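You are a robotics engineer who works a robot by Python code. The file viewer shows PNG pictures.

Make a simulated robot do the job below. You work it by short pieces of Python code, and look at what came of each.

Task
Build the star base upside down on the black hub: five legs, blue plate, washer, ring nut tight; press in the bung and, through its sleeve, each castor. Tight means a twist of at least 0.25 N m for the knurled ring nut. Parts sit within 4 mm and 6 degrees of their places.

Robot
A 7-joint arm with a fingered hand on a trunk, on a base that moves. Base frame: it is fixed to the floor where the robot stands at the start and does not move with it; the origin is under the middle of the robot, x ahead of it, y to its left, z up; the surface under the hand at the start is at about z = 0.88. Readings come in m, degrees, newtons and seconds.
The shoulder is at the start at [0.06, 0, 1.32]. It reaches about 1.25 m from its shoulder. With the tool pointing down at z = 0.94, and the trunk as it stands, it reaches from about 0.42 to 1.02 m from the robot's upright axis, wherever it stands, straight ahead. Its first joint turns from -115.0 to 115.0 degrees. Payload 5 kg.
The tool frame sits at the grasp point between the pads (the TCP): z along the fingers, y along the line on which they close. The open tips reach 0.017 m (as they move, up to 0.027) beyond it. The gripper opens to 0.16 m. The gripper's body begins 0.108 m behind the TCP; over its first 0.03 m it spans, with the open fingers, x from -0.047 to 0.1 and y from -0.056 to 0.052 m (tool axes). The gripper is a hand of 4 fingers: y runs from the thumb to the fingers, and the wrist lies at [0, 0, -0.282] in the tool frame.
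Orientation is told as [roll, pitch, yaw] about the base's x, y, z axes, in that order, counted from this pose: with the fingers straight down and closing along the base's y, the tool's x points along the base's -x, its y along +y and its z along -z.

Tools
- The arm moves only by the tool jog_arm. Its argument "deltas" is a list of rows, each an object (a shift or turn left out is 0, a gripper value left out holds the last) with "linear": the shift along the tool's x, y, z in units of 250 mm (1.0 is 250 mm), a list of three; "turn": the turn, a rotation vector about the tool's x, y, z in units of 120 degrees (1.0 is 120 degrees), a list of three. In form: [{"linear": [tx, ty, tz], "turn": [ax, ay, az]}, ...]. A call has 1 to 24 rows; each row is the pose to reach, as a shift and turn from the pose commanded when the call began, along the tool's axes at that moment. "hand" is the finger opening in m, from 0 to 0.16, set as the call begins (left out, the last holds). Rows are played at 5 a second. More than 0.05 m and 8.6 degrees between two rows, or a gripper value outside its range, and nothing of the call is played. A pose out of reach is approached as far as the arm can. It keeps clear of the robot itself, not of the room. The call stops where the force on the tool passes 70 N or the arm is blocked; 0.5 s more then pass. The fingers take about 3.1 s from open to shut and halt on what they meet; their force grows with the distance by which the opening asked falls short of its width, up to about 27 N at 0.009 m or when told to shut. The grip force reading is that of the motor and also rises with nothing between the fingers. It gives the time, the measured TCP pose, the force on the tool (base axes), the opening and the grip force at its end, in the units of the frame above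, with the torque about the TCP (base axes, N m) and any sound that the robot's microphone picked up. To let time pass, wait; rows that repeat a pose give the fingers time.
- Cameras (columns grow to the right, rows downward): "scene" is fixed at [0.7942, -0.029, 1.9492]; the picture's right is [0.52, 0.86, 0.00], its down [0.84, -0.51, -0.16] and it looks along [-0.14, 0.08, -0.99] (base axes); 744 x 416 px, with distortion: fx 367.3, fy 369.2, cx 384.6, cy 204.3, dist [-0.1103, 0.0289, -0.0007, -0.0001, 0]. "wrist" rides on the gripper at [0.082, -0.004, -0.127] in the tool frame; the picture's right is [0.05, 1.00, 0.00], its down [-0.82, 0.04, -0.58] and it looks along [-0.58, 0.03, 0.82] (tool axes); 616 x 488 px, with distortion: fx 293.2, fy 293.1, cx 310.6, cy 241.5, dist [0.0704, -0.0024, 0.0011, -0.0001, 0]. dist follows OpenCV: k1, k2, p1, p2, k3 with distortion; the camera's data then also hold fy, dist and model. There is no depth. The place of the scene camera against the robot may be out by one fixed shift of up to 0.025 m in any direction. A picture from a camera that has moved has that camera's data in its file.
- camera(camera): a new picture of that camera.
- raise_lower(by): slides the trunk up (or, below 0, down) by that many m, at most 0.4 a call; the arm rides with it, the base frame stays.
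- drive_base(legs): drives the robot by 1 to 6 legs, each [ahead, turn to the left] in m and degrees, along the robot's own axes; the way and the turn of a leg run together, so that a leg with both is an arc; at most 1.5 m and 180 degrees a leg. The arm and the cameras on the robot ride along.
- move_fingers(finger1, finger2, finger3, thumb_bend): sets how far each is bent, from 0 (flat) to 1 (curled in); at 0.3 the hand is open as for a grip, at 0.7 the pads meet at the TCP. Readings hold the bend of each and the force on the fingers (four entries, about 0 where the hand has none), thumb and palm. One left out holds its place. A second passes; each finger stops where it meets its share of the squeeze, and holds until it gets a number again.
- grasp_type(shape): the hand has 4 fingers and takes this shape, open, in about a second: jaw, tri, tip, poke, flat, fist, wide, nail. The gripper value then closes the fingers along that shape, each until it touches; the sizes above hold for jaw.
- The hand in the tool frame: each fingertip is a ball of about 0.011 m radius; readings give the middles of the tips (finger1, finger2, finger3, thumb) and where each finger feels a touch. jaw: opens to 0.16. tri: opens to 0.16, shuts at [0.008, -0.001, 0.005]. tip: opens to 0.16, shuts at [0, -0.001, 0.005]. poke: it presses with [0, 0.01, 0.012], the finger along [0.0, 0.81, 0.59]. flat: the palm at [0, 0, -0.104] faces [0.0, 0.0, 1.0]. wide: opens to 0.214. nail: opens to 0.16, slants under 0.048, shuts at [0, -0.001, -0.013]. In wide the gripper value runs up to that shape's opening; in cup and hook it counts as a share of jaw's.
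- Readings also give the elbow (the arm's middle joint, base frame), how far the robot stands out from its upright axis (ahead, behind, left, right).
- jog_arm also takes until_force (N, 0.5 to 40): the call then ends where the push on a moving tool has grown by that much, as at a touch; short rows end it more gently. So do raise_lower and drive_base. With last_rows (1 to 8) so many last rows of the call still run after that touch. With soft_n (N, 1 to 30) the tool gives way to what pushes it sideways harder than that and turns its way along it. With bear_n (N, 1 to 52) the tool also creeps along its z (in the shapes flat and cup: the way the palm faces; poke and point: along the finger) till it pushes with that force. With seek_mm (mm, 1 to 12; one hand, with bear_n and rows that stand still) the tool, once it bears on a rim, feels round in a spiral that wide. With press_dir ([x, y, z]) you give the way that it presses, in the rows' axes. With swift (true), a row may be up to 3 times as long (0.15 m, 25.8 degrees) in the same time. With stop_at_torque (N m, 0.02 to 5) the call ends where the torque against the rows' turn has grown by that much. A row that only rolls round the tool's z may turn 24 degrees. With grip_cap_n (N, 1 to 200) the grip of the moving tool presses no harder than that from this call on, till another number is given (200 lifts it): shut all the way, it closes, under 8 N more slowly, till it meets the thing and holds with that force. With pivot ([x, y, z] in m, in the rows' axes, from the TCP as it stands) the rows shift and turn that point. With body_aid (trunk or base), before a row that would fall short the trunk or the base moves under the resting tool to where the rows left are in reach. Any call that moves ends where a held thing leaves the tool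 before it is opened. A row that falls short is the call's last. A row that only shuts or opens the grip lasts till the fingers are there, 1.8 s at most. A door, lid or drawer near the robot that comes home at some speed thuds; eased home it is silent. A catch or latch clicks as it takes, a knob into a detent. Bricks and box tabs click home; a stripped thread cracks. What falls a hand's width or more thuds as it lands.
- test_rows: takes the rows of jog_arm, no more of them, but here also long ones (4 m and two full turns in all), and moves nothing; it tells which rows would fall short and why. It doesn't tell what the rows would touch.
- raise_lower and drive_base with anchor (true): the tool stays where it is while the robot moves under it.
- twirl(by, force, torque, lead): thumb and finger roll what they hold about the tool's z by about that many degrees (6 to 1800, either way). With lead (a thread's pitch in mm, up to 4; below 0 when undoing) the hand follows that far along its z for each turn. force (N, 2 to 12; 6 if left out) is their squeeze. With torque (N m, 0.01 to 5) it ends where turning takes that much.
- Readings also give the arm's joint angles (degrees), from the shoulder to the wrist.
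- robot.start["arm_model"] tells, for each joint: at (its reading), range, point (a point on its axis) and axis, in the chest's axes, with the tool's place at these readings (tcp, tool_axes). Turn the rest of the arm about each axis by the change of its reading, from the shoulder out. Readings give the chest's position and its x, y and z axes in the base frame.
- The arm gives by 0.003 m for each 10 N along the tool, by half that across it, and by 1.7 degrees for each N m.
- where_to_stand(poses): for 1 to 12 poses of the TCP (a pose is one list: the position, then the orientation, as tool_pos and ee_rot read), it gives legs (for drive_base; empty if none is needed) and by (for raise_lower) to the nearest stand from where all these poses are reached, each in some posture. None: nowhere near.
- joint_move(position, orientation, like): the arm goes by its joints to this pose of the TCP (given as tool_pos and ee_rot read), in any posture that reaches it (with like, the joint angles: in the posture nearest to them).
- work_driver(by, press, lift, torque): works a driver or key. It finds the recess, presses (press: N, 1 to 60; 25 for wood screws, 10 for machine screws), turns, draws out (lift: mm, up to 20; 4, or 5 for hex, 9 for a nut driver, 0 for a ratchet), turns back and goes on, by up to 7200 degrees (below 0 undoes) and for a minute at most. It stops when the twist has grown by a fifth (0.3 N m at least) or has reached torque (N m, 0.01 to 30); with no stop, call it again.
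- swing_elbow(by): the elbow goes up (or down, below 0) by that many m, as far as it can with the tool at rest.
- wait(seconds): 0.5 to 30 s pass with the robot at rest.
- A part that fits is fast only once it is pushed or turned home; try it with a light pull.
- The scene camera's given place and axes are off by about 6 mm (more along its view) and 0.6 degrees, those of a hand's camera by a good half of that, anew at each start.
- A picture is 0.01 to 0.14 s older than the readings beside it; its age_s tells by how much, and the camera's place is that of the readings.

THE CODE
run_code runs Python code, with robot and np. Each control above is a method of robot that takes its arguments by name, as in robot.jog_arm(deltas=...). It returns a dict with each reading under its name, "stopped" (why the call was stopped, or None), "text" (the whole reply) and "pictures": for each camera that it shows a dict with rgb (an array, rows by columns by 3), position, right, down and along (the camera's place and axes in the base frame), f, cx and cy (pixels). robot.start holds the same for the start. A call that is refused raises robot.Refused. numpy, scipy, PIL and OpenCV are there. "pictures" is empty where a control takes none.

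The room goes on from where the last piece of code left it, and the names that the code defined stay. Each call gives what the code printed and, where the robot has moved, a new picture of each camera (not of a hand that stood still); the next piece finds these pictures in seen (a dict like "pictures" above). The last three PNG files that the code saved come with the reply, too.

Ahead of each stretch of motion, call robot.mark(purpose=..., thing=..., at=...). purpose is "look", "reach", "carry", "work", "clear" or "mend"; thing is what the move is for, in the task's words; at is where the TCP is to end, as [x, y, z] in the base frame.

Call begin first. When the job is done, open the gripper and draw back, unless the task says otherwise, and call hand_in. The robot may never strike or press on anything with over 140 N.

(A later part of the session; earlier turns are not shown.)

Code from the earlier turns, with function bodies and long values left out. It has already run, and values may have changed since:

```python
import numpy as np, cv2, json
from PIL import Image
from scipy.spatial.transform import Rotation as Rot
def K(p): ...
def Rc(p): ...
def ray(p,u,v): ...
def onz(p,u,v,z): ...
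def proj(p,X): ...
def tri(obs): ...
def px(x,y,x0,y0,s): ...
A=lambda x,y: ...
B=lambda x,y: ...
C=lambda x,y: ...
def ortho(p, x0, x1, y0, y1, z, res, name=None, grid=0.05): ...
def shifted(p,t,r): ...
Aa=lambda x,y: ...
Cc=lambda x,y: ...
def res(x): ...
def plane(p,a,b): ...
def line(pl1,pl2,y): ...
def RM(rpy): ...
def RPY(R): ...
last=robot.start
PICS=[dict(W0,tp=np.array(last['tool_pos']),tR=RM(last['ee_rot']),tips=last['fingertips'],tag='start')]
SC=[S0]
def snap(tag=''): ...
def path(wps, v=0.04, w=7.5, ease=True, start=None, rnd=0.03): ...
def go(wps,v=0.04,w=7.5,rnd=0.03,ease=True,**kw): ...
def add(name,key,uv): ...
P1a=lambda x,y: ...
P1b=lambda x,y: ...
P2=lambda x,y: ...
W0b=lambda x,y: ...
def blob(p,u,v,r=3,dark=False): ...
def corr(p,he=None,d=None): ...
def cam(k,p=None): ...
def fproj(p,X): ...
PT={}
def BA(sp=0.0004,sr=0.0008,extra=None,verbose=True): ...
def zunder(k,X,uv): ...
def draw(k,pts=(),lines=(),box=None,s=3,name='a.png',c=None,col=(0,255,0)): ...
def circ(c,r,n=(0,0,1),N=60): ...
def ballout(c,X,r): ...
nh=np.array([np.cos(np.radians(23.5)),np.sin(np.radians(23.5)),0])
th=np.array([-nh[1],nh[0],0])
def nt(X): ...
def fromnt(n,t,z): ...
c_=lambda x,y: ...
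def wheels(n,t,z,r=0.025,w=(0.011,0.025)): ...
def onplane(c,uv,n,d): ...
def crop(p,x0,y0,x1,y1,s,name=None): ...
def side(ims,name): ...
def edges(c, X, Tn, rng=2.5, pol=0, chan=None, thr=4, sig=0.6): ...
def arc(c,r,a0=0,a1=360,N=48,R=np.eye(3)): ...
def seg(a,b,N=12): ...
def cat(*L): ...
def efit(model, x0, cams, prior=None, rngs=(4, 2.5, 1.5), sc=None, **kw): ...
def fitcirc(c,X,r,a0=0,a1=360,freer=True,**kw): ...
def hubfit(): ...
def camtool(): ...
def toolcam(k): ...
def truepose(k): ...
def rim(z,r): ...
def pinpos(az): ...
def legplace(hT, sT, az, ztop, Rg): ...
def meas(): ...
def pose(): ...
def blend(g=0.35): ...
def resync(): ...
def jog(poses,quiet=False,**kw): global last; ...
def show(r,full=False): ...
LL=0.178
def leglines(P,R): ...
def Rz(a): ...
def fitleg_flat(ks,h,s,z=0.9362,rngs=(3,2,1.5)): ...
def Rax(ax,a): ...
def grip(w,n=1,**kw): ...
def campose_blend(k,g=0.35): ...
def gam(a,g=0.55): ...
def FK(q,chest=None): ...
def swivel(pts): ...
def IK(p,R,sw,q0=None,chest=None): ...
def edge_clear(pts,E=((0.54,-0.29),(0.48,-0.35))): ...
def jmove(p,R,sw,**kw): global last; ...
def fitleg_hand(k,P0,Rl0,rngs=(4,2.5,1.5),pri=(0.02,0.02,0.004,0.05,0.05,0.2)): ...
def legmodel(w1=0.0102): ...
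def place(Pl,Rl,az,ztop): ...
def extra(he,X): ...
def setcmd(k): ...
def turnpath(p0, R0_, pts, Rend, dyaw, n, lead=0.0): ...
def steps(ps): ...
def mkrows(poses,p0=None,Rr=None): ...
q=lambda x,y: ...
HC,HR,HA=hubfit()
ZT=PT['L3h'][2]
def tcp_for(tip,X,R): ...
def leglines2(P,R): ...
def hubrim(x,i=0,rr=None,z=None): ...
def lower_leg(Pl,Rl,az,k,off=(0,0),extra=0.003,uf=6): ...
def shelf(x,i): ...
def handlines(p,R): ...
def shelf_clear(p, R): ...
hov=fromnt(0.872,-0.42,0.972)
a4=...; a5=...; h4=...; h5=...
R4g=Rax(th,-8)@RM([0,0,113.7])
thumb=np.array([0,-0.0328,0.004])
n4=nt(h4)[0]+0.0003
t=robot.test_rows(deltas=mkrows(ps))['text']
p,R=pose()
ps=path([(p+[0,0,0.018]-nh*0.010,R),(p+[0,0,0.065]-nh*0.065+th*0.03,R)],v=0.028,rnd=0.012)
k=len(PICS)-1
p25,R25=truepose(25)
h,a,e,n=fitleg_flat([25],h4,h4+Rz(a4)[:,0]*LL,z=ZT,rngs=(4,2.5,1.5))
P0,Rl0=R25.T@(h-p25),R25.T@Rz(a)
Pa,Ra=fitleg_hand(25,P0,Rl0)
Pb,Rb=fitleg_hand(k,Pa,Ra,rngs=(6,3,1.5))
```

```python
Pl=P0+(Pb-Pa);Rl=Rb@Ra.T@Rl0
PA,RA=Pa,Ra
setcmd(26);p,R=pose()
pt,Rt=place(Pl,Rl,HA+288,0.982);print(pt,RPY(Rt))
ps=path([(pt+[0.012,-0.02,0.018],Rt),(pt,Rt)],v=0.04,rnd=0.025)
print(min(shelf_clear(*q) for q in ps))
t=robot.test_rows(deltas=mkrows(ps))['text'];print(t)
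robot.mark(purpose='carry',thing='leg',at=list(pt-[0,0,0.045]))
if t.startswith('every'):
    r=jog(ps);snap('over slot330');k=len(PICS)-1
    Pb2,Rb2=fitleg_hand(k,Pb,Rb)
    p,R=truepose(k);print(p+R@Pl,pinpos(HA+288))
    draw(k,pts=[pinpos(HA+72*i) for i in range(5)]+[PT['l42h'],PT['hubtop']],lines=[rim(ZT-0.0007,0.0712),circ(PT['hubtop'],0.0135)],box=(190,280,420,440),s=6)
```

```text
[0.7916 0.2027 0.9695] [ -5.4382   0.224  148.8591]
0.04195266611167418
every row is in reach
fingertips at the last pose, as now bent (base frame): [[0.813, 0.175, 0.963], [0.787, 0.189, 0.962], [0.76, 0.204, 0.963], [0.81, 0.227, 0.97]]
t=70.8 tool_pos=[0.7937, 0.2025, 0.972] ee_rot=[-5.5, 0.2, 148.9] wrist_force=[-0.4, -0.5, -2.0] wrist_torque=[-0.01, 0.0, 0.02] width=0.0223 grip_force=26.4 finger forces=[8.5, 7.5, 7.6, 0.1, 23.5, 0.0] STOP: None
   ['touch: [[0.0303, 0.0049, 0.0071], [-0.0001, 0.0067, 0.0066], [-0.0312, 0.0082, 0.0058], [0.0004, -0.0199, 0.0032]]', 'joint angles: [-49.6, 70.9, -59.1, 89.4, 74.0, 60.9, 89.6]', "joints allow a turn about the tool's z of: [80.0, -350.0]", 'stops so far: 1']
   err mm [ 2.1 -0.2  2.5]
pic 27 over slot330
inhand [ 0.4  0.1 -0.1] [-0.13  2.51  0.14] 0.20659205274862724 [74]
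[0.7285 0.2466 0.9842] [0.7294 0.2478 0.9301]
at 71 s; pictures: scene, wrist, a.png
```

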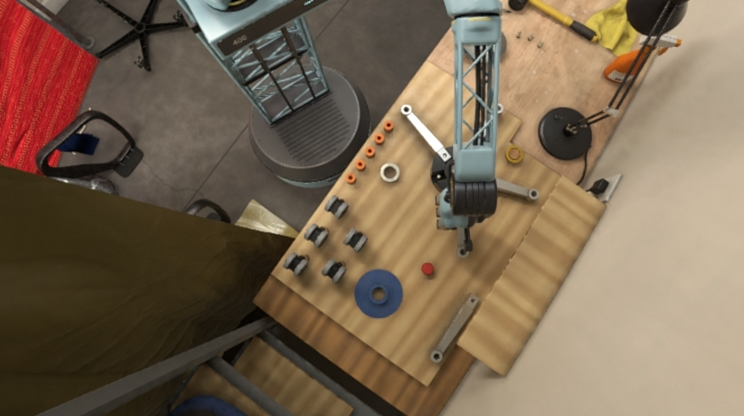

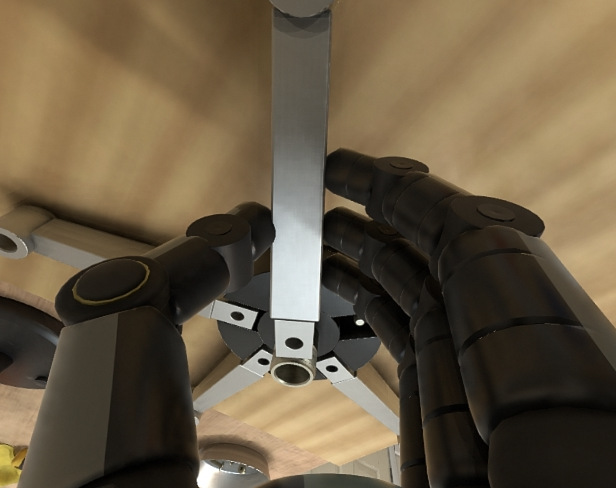

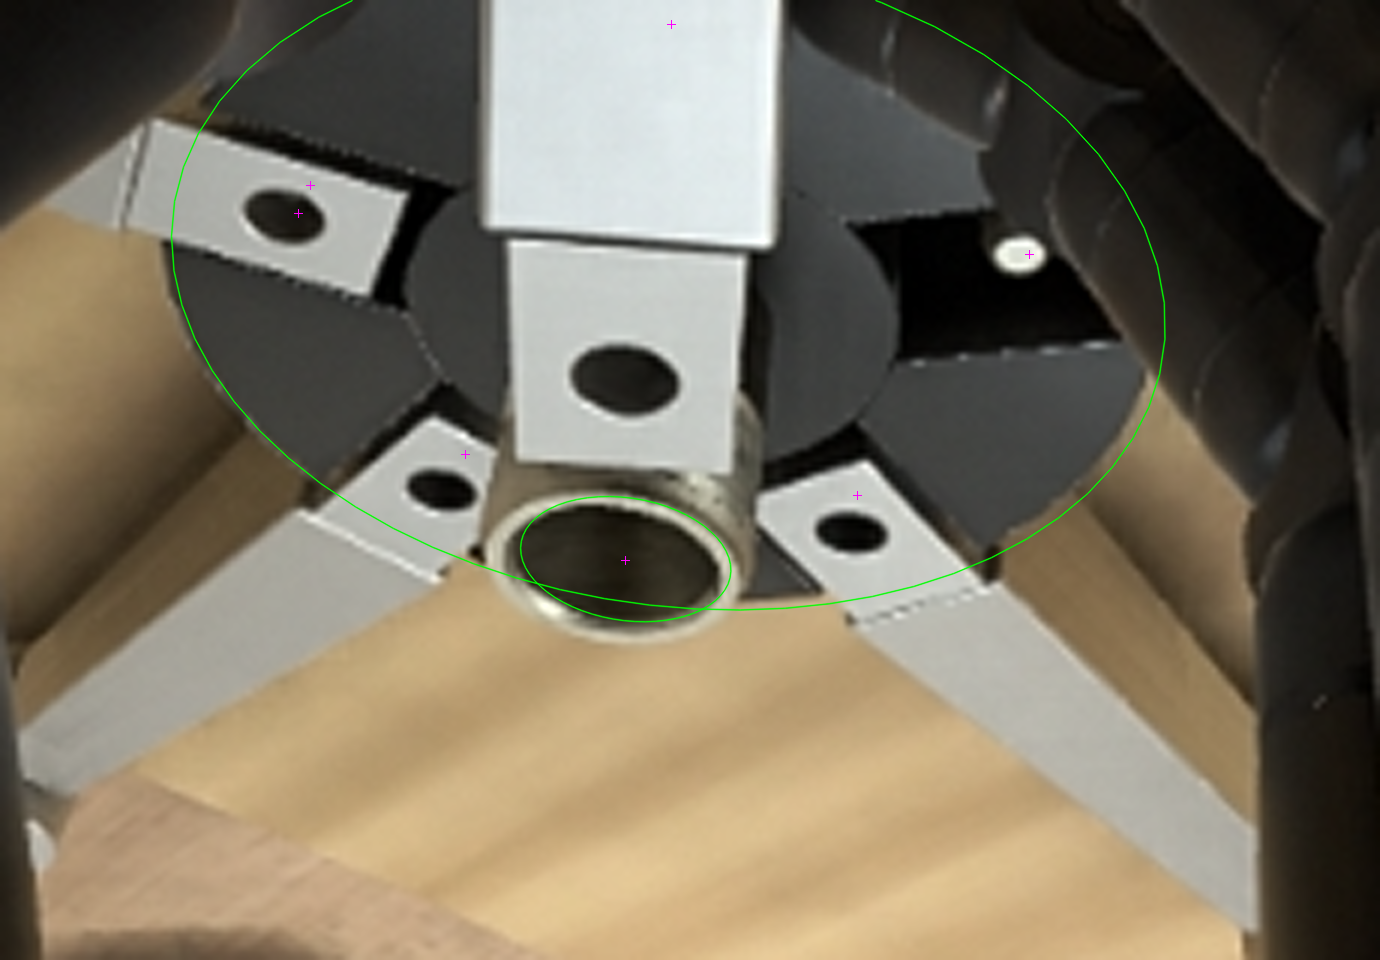

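```python
q=lambda x,y:px(x,y,190,280,6)
k=27;c=cam(k)
obs=[('l42h',q(285,216),PT['l42h']),('p257',q(1019,255),pinpos(HA+216)),('hubtop',q(615,567),PT['hubtop']),('l114h',q(441,490),pinpos(HA+72)+[0,0,ZT-HC[2]]),('l186h',q(852,532),pinpos(HA+144)+[0,0,ZT-HC[2]])]
offs=np.array([onz(c,*uv,X[2])-X for n,uv,X in obs]);print(offs*1000)
for n,uv,X in obs: add(n,27,uv)
add('l114h',22,fproj(cam(22),onz(cam(22),300.5,104.5,ZT))[0])
d=np.abs(PICS[26]['rgb'][:360,275:325].astype(float)-PICS[27]['rgb'][:360,275:325])
side([crop(PICS[26],260,0,340,40,8),crop(PICS[27],260,0,340,40,8)],'a.png')
r=lower_leg(Pl,Rl,HA+288,27,off=offs[:3,:2].mean(0))
snap('in slot330')
```

```text
[[ 0.1701  2.1247  0.    ]
 [ 0.2435  1.4261  0.    ]
 [-0.8005  1.9305  0.    ]
 [ 0.9522  2.2986  0.    ]
 [ 0.2199  0.6105  0.    ]]
corr mm [  0.9   3.1 -47.6] [-0.0069 -0.1184  0.1172]
t=72.8 tool_pos=[0.7951, 0.2054, 0.9464] ee_rot=[-5.4, 0.0, 148.9] wrist_force=[1.0, -2.0, -2.9] wrist_torque=[-0.03, 0.09, 0.11] width=0.0222 grip_force=27.0 finger forces=[8.8, 8.4, 9.1, 0.0, 24.3, 0.0] STOP: stopped in row 7: the force on the tool changed by as much as was asked; the commanded pose now lies on the row's line, as far along as the tool got
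   ['touch: [[0.0301, 0.0049, 0.0069], [-0.0002, 0.0061, 0.0069], [-0.0313, 0.0081, 0.0057], [-0.001, -0.0199, 0.003]]', 'joint angles: [-49.0, 73.0, -57.8, 88.2, 75.3, 59.9, 89.3]', "joints allow a turn about the tool's z of: [80.0, -350.0]", 'stops so far: 1', "stopped in row 7: the force on the tool changed by as much as was asked; the commanded pose now lies on the row's line, as far along as the tool got"]
   err mm [ 3.7  0.9 25.5]
pic 28 in slot330
at 73 s; pictures: scene, wrist, a.png
```

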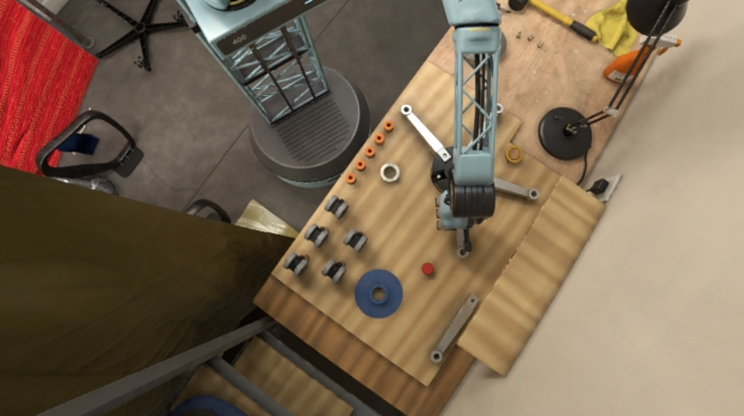

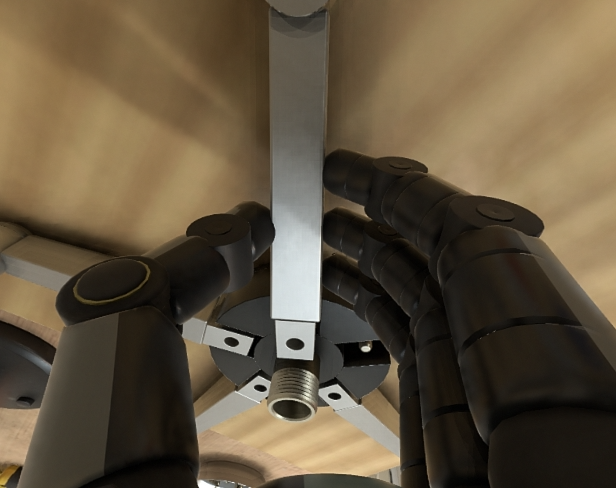

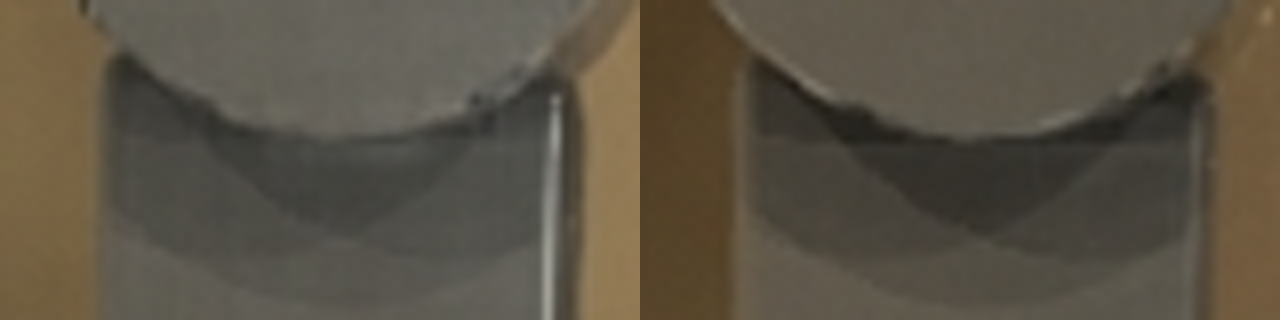

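```python
k=28;c=cam(k);p,R=truepose(k)
offs=[]
for n,X in [('l42h',PT['l42h']),('l114h',pinpos(HA+72)+[0,0,ZT-HC[2]]),('l186h',pinpos(HA+144)+[0,0,ZT-HC[2]])]:
    Y,rr,e,m=fitcirc(c,X+[0,0.001,0],0.0058,freer=False,rngs=(3,2,1.5));offs.append(Y-X);print(n,(Y-X)*1000,e)
Y,rr,e,m=fitcirc(c,PT['hubtop'],0.0132,freer=False,rngs=(3,2,1.5));print((Y-PT['hubtop'])*1000,e)
hole=p+R@Pl
Y,rr,e,m=fitcirc(c,hole,0.0058,freer=False,rngs=(3,2,1.5));print('unbent',(hole-pinpos(HA+288))*1000,'seen',(Y-pinpos(HA+288))*1000,p,meas()[0])
w=robot.wait(seconds=0.5) if False else None
```

```text
l42h [-0.786   3.3401  0.    ] 0.21867028257161764
l114h [-0.2011  3.5142  0.    ] 0.23331480668138954
l186h [-0.959  1.846  0.   ] 0.21620945929540608
[-2.6726  2.9008  0.    ] 0.46068309591144535
unbent [ 0.1281  2.4851 29.0346] seen [-0.5781  2.0067 29.0346] [0.7916 0.2052 0.9462] [0.7951 0.2054 0.9464]
at 73 s; pictures: none, as the robot has not moved
```

```python
resync();p,R=pose()
d=np.array([-0.0004,-0.0008,0])
robot.mark(purpose='carry',thing='leg',at=list(p+d-[0,0,0.023]))
r=jog([(p+d-[0,0,z],R) for z in(0.002,0.006,0.011,0.016,0.020,0.023,0.0255)],until_force=9)
snap('in slot330')
```

```text
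t=75.0 tool_pos=[0.7946, 0.204, 0.9243] ee_rot=[-5.7, 0.6, 149.0] wrist_force=[-0.3, -1.0, -0.4] wrist_torque=[-0.05, 0.02, 0.06] width=0.0223 grip_force=27.1 finger forces=[9.6, 8.8, 8.4, 0.1, 25.5, 0.0] STOP: stopped in row 7: the force on the tool changed by as much as was asked; the commanded pose now lies on the row's line, as far along as the tool got
   ['touch: [[0.0301, 0.004, 0.0061], [0.0001, 0.0064, 0.0067], [-0.0316, 0.0079, 0.0069], [0.0002, -0.0214, 0.0034]]', 'joint angles: [-48.4, 73.9, -56.1, 88.2, 76.5, 57.7, 88.3]', "joints allow a turn about the tool's z of: [80.0, -350.0]", 'stops so far: 1', "stopped in row 7: the force on the tool changed by as much as was asked; the commanded pose now lies on the row's line, as far along as the tool got"]
   err mm [-0.1 -0.6  3.4]
pic 29 in slot330
at 75 s; pictures: scene, wrist
```

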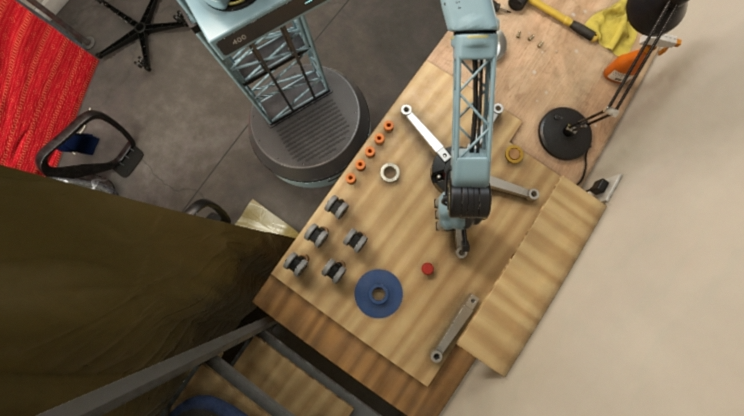

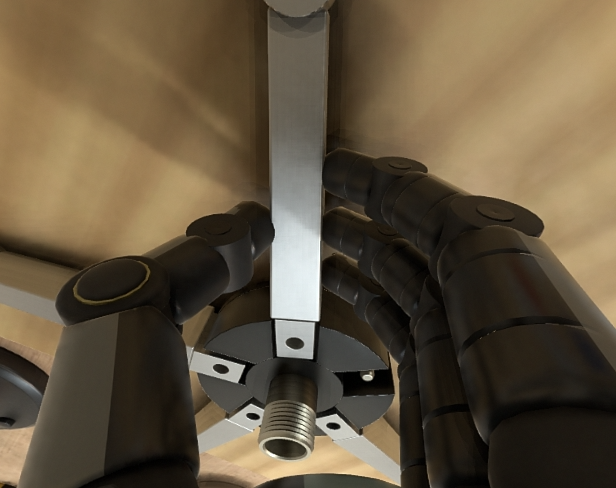

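```python
P=pinpos(HA+288)
h,a,e,n=fitleg_flat([29],truepose(29)[0]+truepose(29)[1]@Pl,truepose(29)[0]+truepose(29)[1]@(Pl+Rl[:,0]*LL),z=ZT,rngs=(6,3,1.5));print(h-P,a,HA+288-360,e,n)
draw(29,lines=leglines(h,Rz(a)),box=(190,0,420,470),s=3)
```

```text
[0.0003 0.0014 0.0063] -29.47629558859361 -30.40310413259607 0.13398532064231133 [79]
at 75 s; pictures: a.png
```

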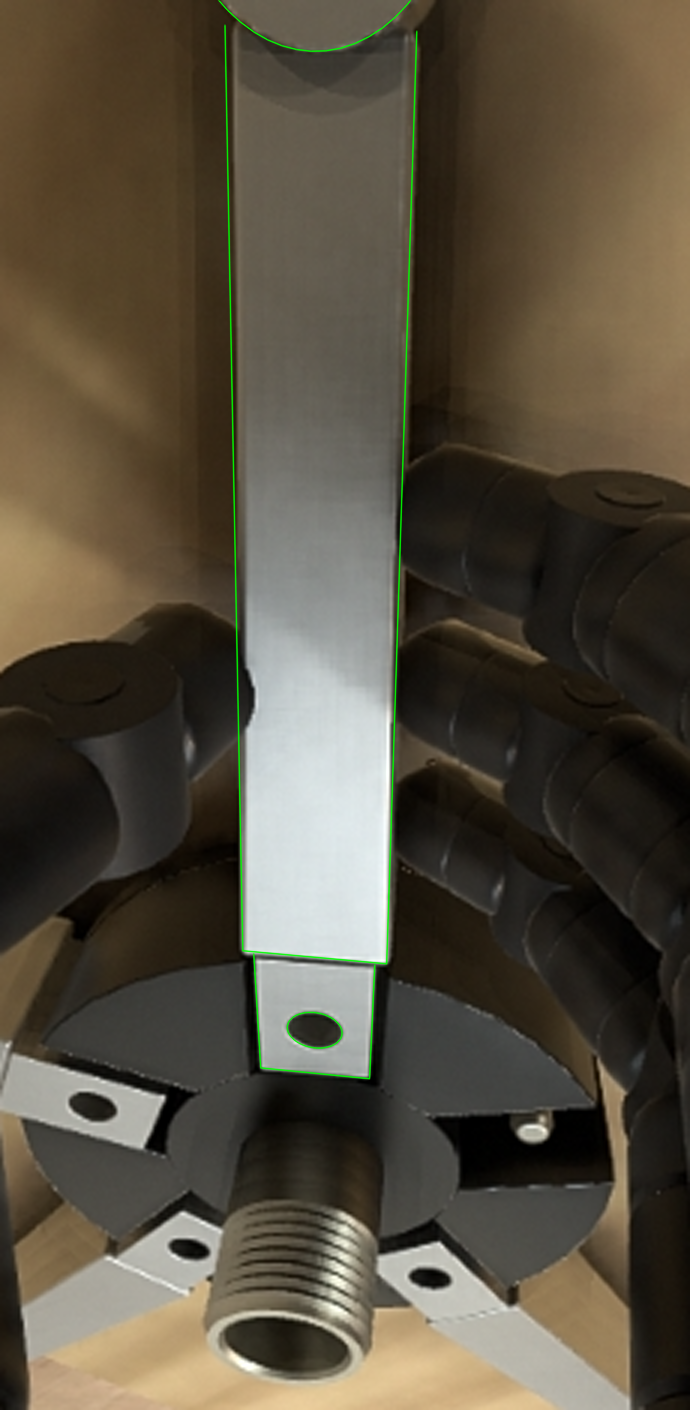

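```python
resync();p,R=pose();P=pinpos(HA+288);M=Rz(-0.8)
p2=P+M@(p-P);R2_=M@R
robot.mark(purpose='carry',thing='leg',at=list(p2))
r=jog([(p2,R2_)],quiet=True)
robot.mark(purpose='clear',thing='leg',at=list(p2+[0,0,0.05]))
p,R=pose();r=jog([(p,R),(p,R)],hand=0.04)
snap('released4')
p,R=pose()
R5=RM([0,0,113.7])
hov=fromnt(0.845,-0.362,0.962)
robot.mark(purpose='reach',thing='leg',at=list(fromnt(0.883,-0.362,0.91)))
ps=path([(p+[0,0,0.055],R),(fromnt(0.83,-0.30,0.975),R5),(hov,R5)],v=0.04,rnd=0.025)
print(min(shelf_clear(*q) for q in ps))
r=jog(ps)
def shape(s):
    global last
    last=robot.grasp_type(shape=s);show(last);print('   tips',last['fingertips'],last['bend']);return last
r=shape('wide')
snap('hover5');k=len(PICS)-1
h5,a5,e,n=fitleg_flat([k],h5,h5+Rz(a5)[:,0]*LL,z=ZT,rngs=(4,2.5,1.5));print(nt(h5),a5,e,n)
draw(k,lines=leglines(h5,Rz(a5)),s=2);
```

```text
t=77.7 tool_pos=[0.795, 0.2035, 0.9244] ee_rot=[-5.7, 0.5, 148.1] wrist_force=[0.3, -0.9, 1.0] wrist_torque=[0.01, 0.01, -0.01] width=0.041 grip_force=0.0 finger forces=[0.0, 0.0, 0.0, 0.0, 0.3, 0.0] STOP: None
   ['mean force: [0.24, 0.11, 0.28]', 'joint angles: [-48.5, 73.9, -56.1, 88.4, 76.6, 57.6, 89.1]', "joints allow a turn about the tool's z of: [80.0, -350.0]", 'stops so far: 1']
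   err mm [ 1.  -0.1  0.2]
pic 30 released4
0.0499130809781253
t=80.0 tool_pos=[0.9184, 0.0025, 0.9609] ee_rot=[0.6, -0.3, 113.9] wrist_force=[0.4, -0.2, 1.2] wrist_torque=[0.01, 0.02, 0.01] width=0.0407 grip_force=0.0 finger forces=[0.0, 0.0, 0.0, 0.0, 0.0, 0.1] STOP: None
   ['joint angles: [-26.8, 81.4, -63.4, 62.6, 68.9, 71.7, 126.0]', "joints allow a turn about the tool's z of: [40.0, -350.0]", 'stops so far: 1']
   err mm [-0.9 -2.5 -1.1]
t=80.9 tool_pos=[0.9184, 0.0036, 0.962] ee_rot=[0.3, -0.2, 113.8] wrist_force=[-0.7, -0.4, 0.6] wrist_torque=[0.0, 0.02, -0.03] width=0.1734 grip_force=0.0 finger forces=[0.0, 0.0, 0.1, 0.0, 0.0, 0.0] STOP: None
   ['joint angles: [-27.0, 81.3, -63.4, 62.8, 69.0, 71.5, 125.8]', 'stops so far: 1']
   tips [[0.03, 0.1135, -0.008], [0.0003, 0.1137, -0.008], [-0.0306, 0.1144, -0.0083], [-0.0003, -0.1154, -0.012]] [0.12, 0.12, 0.12, 0.34]
pic 31 hover5
[ 0.9711 -0.298   0.9364] -66.0197481065721 0.21949075566390142 [58]
at 81 s; pictures: scene, wrist, a.png
```

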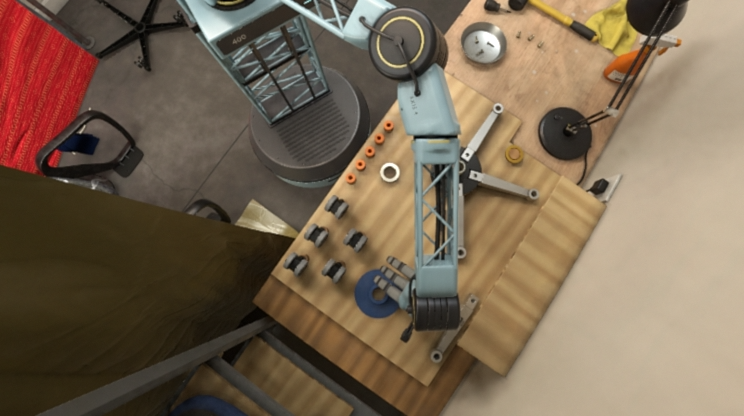

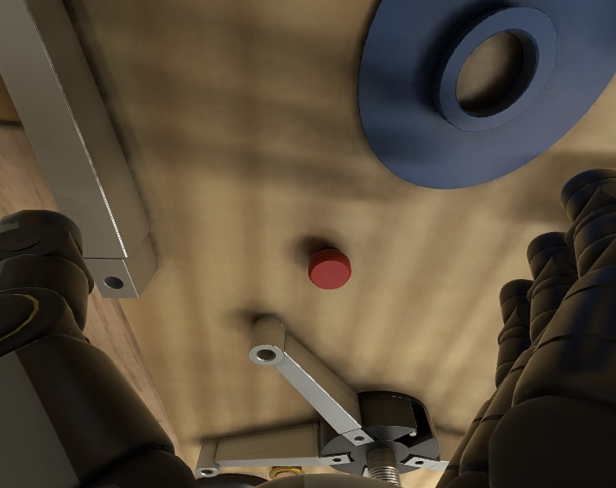

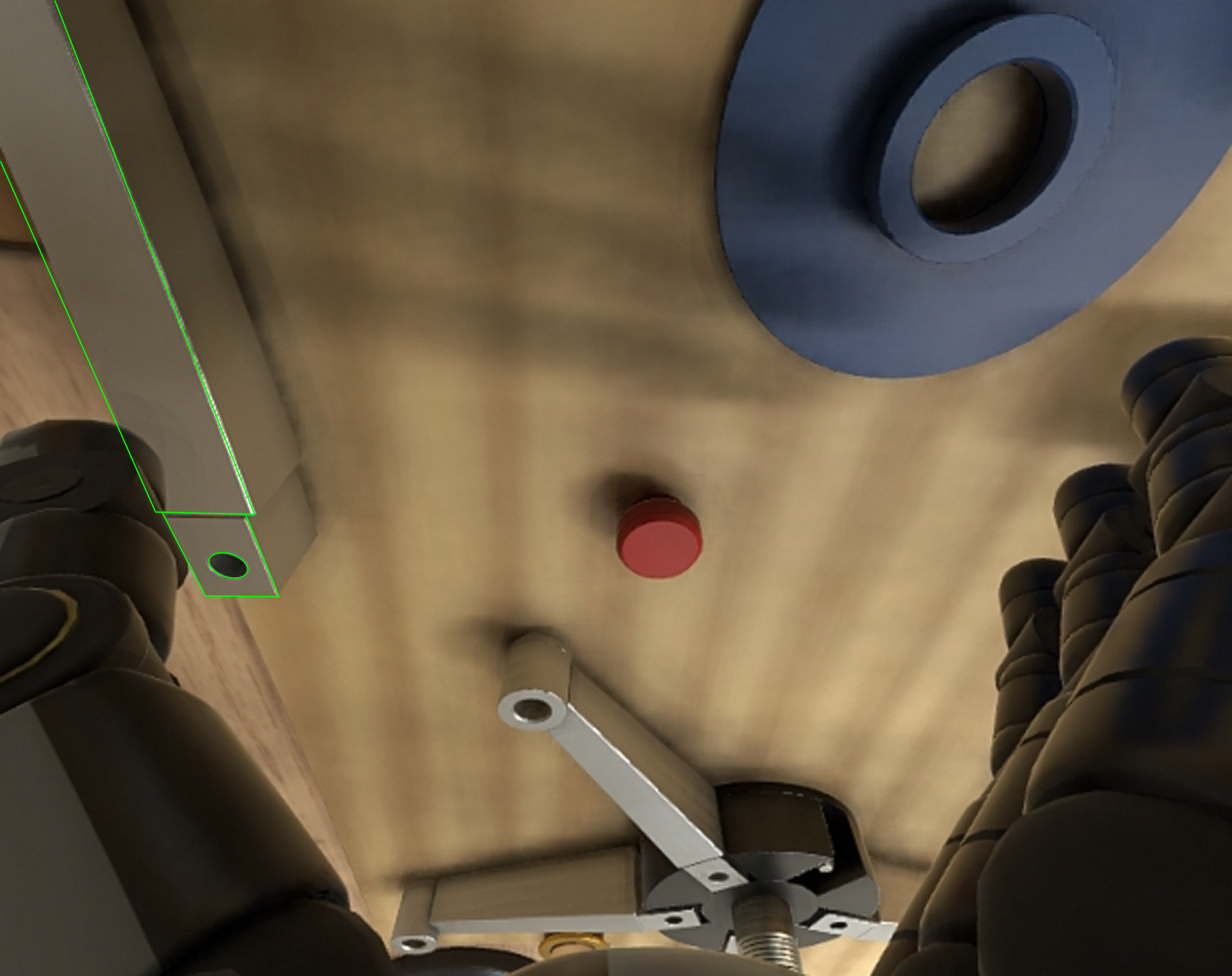

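```python
c=toolcam(31)
print('IP',onplane(c,(21,241),np.array([1.,0,0]),0.0135))
side([draw(31,c=c,lines=[ballout(c,np.array(t),0.011) for t in last['fingertips']],box=(0,190,160,380),s=5,name=None),draw(31,c=c,lines=[ballout(c,np.array(t),0.011) for t in last['fingertips']],box=(470,150,616,340),s=5,name=None)],'a.png')
ks=[1,5,17,20,26,31]
def platem(x,i):
    return cat(arc([x[0],x[1],x[2]],x[3]),arc([x[0],x[1],x[2]],x[4]))
x,e,n=efit(platem,[0.8607,-0.0934,0.916,0.025,0.0178],[cam(k) for k in ks],rngs=(5,3,1.5),thr=3);print(x,e,n);PLC=x
x,e,n=efit(lambda x,i:arc(x[:3],x[3]),[PLC[0],PLC[1],0.905,0.066],[cam(k) for k in ks],rngs=(5,3,1.5),chan=(-1,0,1),thr=20);print(x,e,n);PLO=x
kb=[0,1,2,3,13,24,31]
x,e,n=efit(lambda x,i:arc(x[:3],x[3]),[0.8719,0.0584,0.92,0.015],[cam(k) for k in kb],rngs=(3,2,1.5),thr=3);print(x,nt(x[:3]),e,n);BG=x
side([draw(k,lines=[circ(PLC[:3],PLC[3]),circ(PLC[:3],PLC[4]),circ(PLO[:3],PLO[3]),circ(BG[:3],BG[3])],box=b,s=3,name=None) for k,b in((31,(290,0,616,300)),(13,(0,200,280,400)))],'b.png')
```

```text
IP [ 0.0135 -0.1067 -0.0347]
[ 0.8605 -0.0935  0.9117  0.0264  0.0189] 0.5797116927413337 [68, 67, 53, 59, 93, 90]
[ 0.8609 -0.0946  0.8988  0.0691] 0.3200175812008381 [30, 33, 5, 12, 3, 17]
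[0.8726 0.058  0.9191 0.015 ] [ 0.8233 -0.2948  0.9191] 0.3656195952929598 [33, 31, 35, 45, 44, 45, 46]
at 81 s; pictures: a.png, b.png
```

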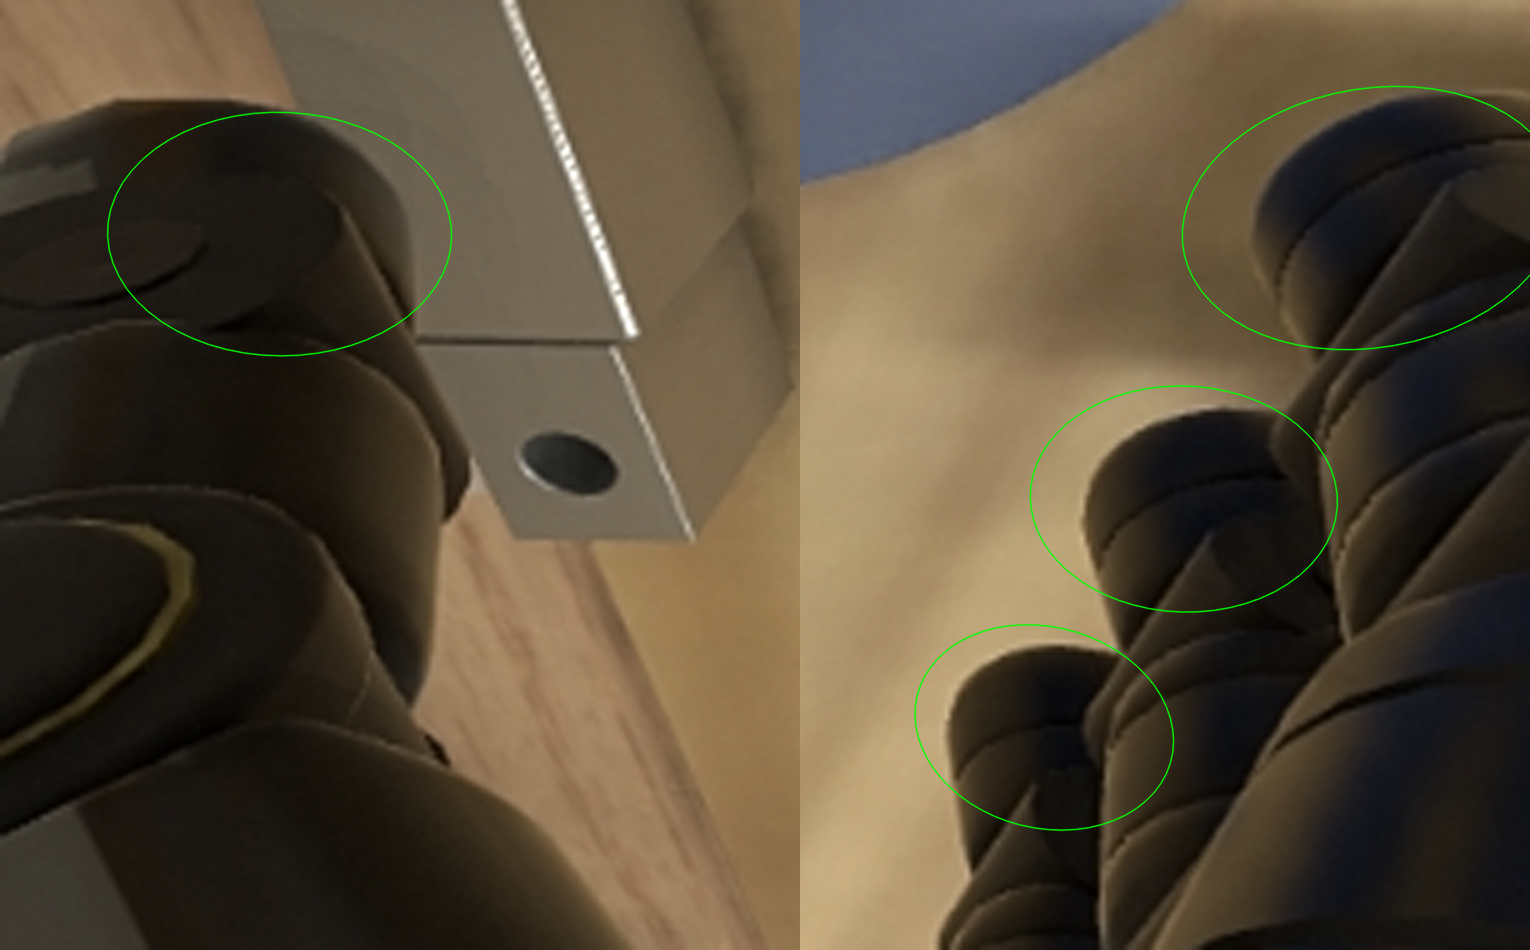

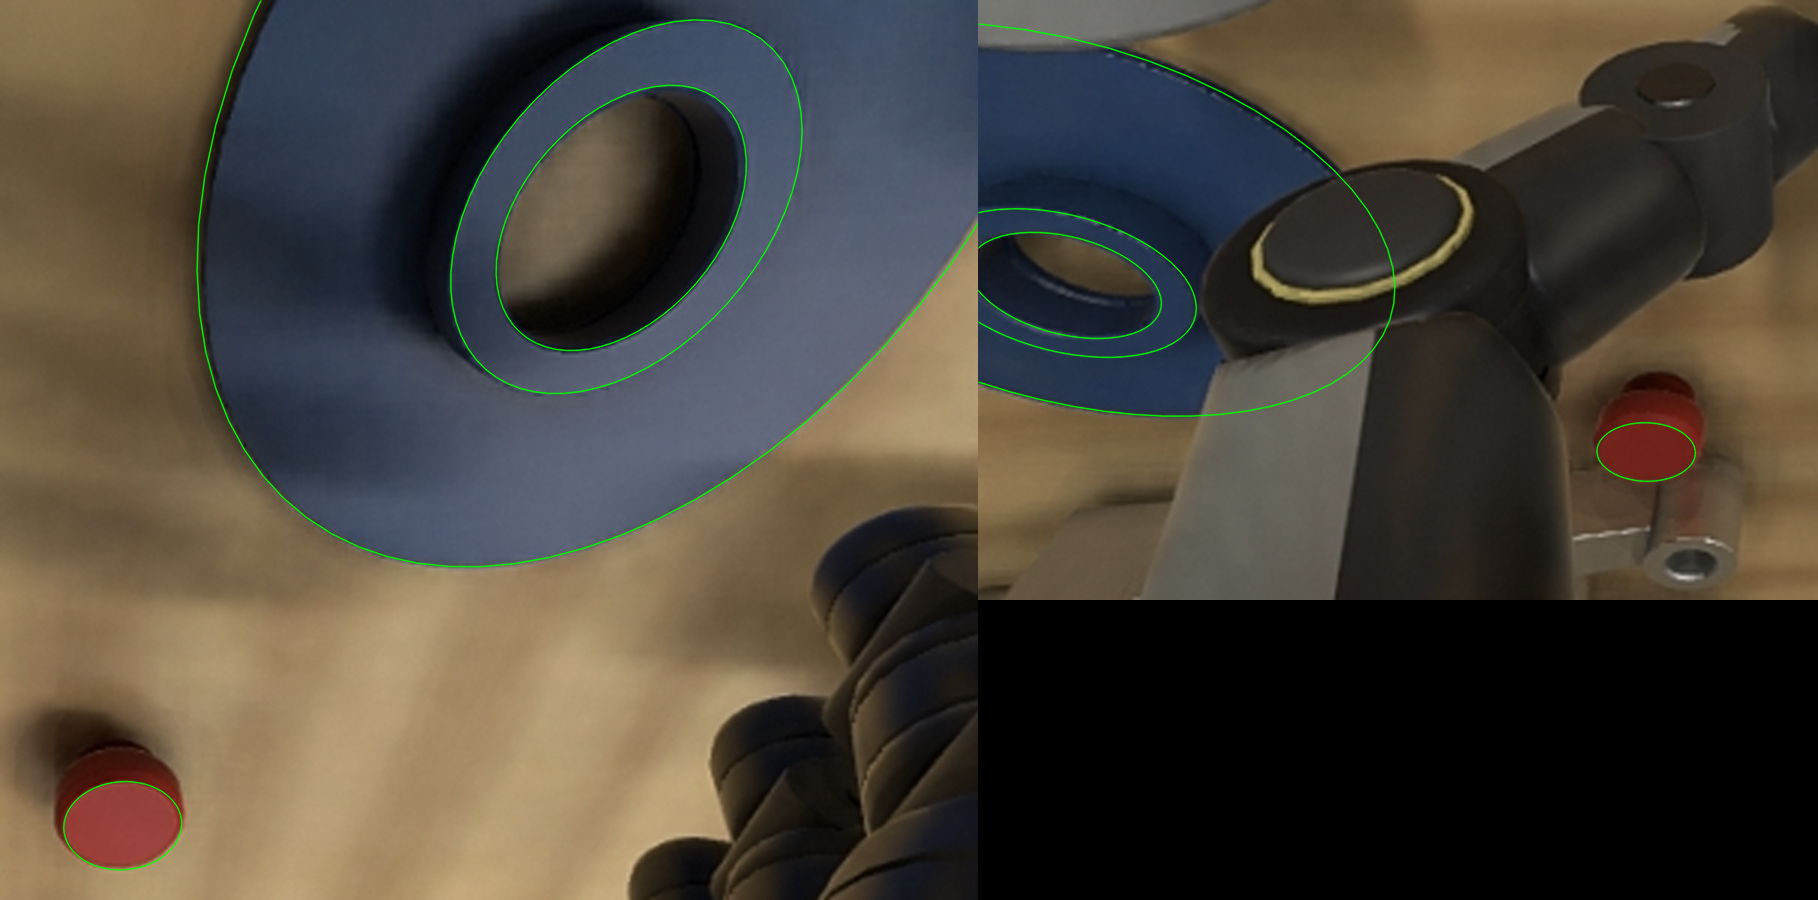

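```python
setcmd(31)
n5=nt(h5)[0]+0.0006
T=-0.366
pts=[(0.862,0.949),(0.877,0.938),(0.8845,0.928),(0.886,0.919),(0.885,0.913),(0.880,0.9125),(0.872,0.9125)]
ps=[(fromnt(n,T,z),R5) for n,z in pts]
print([round(shelf_clear(*q),3) for q in ps],n5)
robot.mark(purpose='reach',thing='leg',at=list(ps[4][0]))
r=jog(ps,until_force=8);print(r['fingertips'])
snap('hook5')
if not r['stopped']:
    robot.mark(purpose='work',thing='leg',at=list(fromnt(0.795,T,0.9125)))
    r=go([(fromnt(0.795,T,0.9125),R5)],v=0.011)
    snap('raked5');k=len(PICS)-1
    Image.fromarray(PICS[k-1]['rgb']).save('a.png')
```

```text
[0.033, 0.018, 0.01, 0.01, 0.015, 0.019, 0.026] 0.971748334408599
t=84.7 tool_pos=[0.9494, 0.0124, 0.9136] ee_rot=[-0.2, -0.1, 113.6] wrist_force=[0.8, 1.4, 0.3] wrist_torque=[0.02, 0.01, 0.04] width=0.2141 grip_force=0.1 finger forces=[0.0, 0.0, 0.0, 0.0, 0.9, 0.0] STOP: None
   ['touch: [-, -, -, [0.0003, -0.1093, -0.0137]]', 'joint angles: [-23.5, 86.3, -62.5, 53.4, 70.0, 70.5, 130.9]', "joints allow a turn about the tool's z of: [40.0, -340.0]", 'stops so far: 1']
   err mm [3.8 0.3 1.1]
[[0.0299, 0.1175, -0.0114], [0.0001, 0.1185, -0.0121], [-0.0298, 0.1186, -0.0113], [0.0, -0.1205, -0.016]]
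pic 32 hook5
t=87.4 tool_pos=[0.8745, -0.0194, 0.9127] ee_rot=[-0.2, 0.2, 113.5] wrist_force=[0.5, 0.3, 1.3] wrist_torque=[0.06, -0.01, 0.03] width=0.2141 grip_force=0.1 finger forces=[0.0, 0.0, 0.1, 0.0, 1.0, 0.0] STOP: None
   ['touch: [-, -, -, [0.0047, -0.1087, -0.0131]]', 'joint angles: [-29.5, 82.3, -62.0, 73.2, 73.3, 65.8, 118.3]', "joints allow a turn about the tool's z of: [50.0, -360.0]", 'stops so far: 1']
   err mm [-0.5 -0.8  0.2]
pic 33 raked5
at 87 s; pictures: scene, wrist, a.png
```

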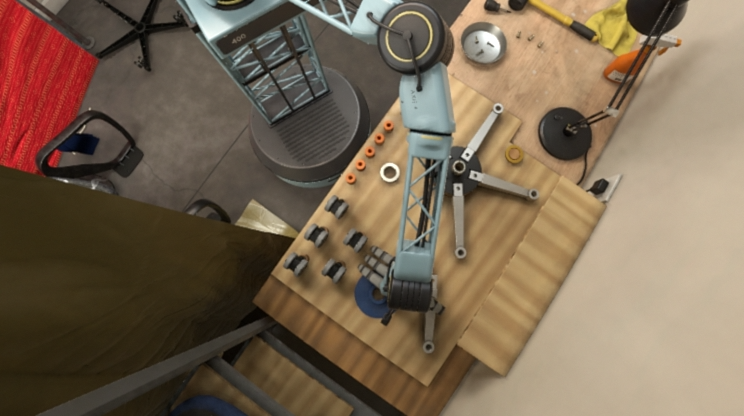

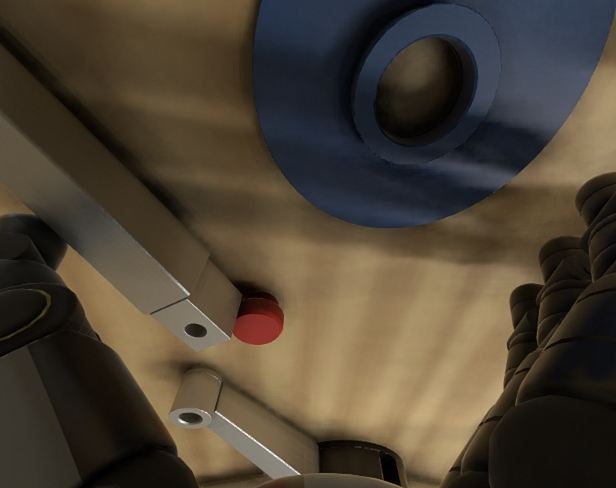

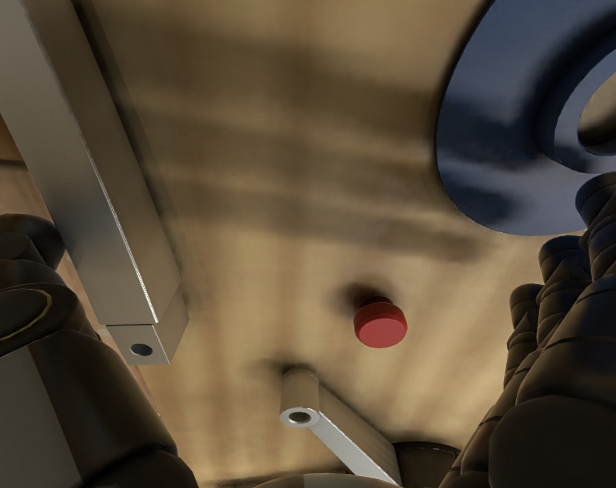

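```python
SC.append(seen['scene'])
k=33;c=cam(k)
h=onz(c,195.5,330.5,ZT);s=onz(cam('S'),429,347.5,ZT-0.0065);print(nt(h),nt(s),np.linalg.norm(h-s))
h5,a5,e,n=fitleg_flat([k],h,s,z=ZT,rngs=(5,3,1.5));print(nt(h5),a5,e,n)
X,rr,e,m=fitcirc(c,BG[:3],0.015,freer=False,rngs=(6,3,1.5));print('bung',nt(X),nt(BG[:3]),e)
X2,rr,e,m=fitcirc(cam(32),BG[:3],0.015,freer=False,rngs=(6,3,1.5));print('bung before',nt(X2),e)
draw(k,lines=leglines(h5,Rz(a5))+[circ(X,0.015),circ(BG[:3],0.015)],box=(0,100,320,440),s=4)
draw('S',c=cam('S',SC[-1]),lines=leglines(h5,Rz(a5)),box=(380,240,480,370),s=8,name='b.png');
```

```text
[ 0.8519 -0.314   0.9364] [ 0.945  -0.4672  0.9299] 0.17937729534542796
[ 0.8517 -0.3143  0.9364] -34.97020604673191 0.2446901519384599 [57]
bung [ 0.8238 -0.2937  0.9191] [ 0.8233 -0.2948  0.9191] 0.19140864412227868
bung before [ 0.8248 -0.2945  0.9191] 0.3590054056273737
at 87 s; pictures: a.png, b.png
```

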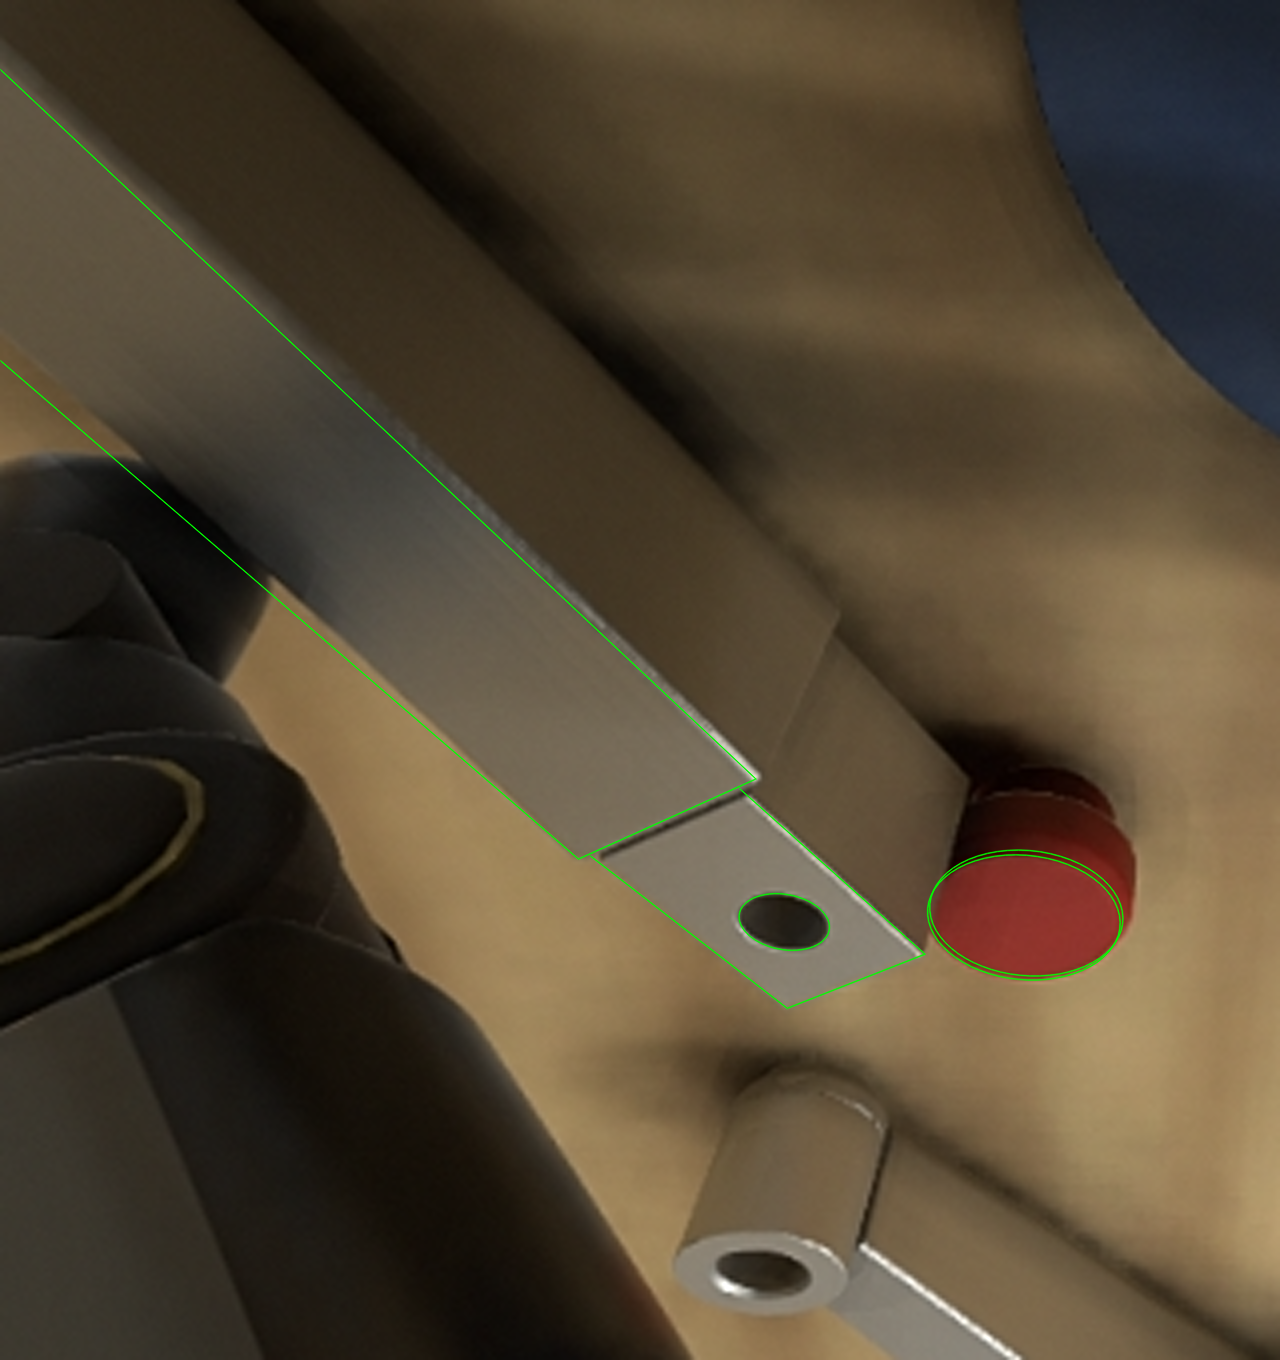

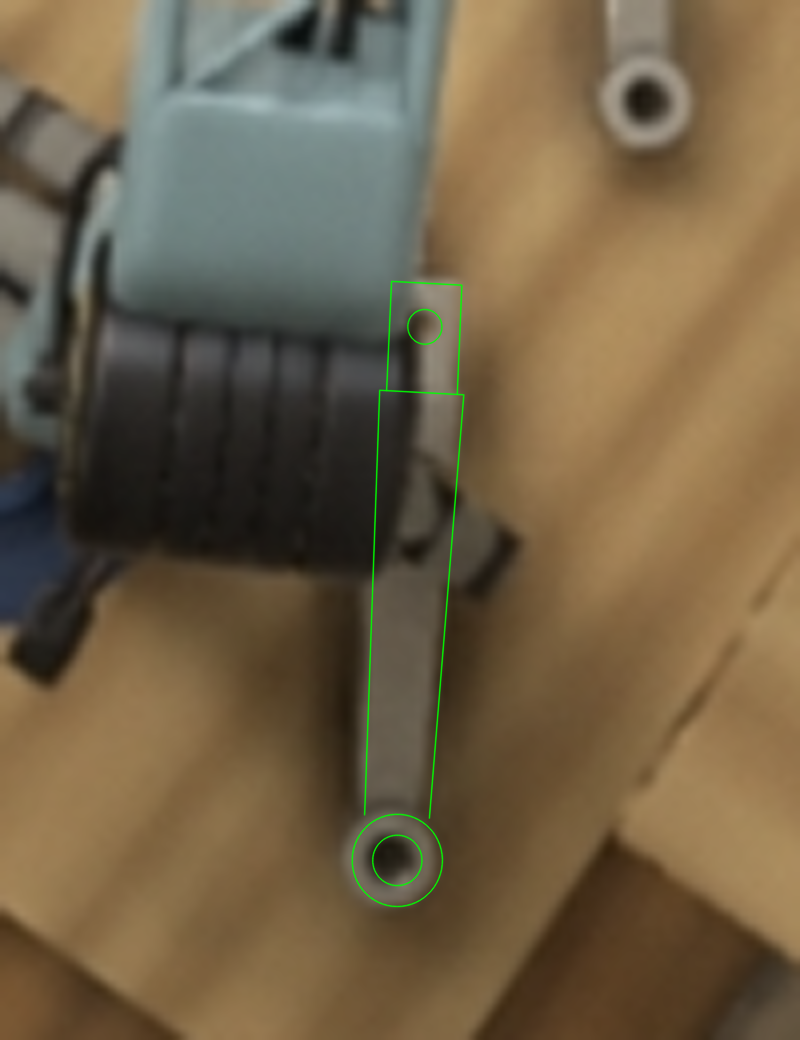

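```python
setcmd(33);p,R=pose()
a5=-35.3;d5=Rz(a5)[:,0]
Rg=RM([0,0,a5+180]);Rg=Rax(d5,5)@Rg;print(nt(-Rg[:,2]))
g5=h5+d5*0.076;g5[2]=0.9225
up=g5+[0,0,0.010]
n=17;ps=[]
for i in range(1,n+1):
    s=min(1,i/11);s2=s*s*(3-2*s)*0.5+0.5*s
    z=p[2]+(up[2]-p[2])*min(1,i/4) if i<=12 else up[2]+(g5[2]-up[2])*(i-12)/(n-12)
    q=p+(g5-p)*s2;q[2]=z
    ps.append((q,R@Rot.from_rotvec(Rot.from_matrix(R.T@Rg).as_rotvec()*s2).as_matrix()))
print([round(shelf_clear(*q),3) for q in ps],steps(ps))
t=robot.test_rows(deltas=mkrows(ps))['text'];print(t)
robot.mark(purpose='reach',thing='leg',at=list(g5))
if t.startswith('every') and min(shelf_clear(*q) for q in ps)>0.002:
    r=jog(ps,hand=0.045);print(r['fingertips']);snap('at leg5')
```

```text
[-0.0745 -0.0451  0.9962]
[0.098, 0.089, 0.078, 0.067, 0.055, 0.043, 0.031, 0.021, 0.011, 0.004, -0.002, -0.002, -0.001, -0.001, -0.001, -0.001, -0.001] (np.float64(0.011613604258079606), np.float64(3.580053291467208))
every row is in reach
fingertips at the last pose, as now bent (base frame): [[0.927, -0.107, 0.924], [0.901, -0.091, 0.924], [0.878, -0.073, 0.924], [1.039, 0.103, 0.948]]
at 87 s; pictures: scene, wrist
```

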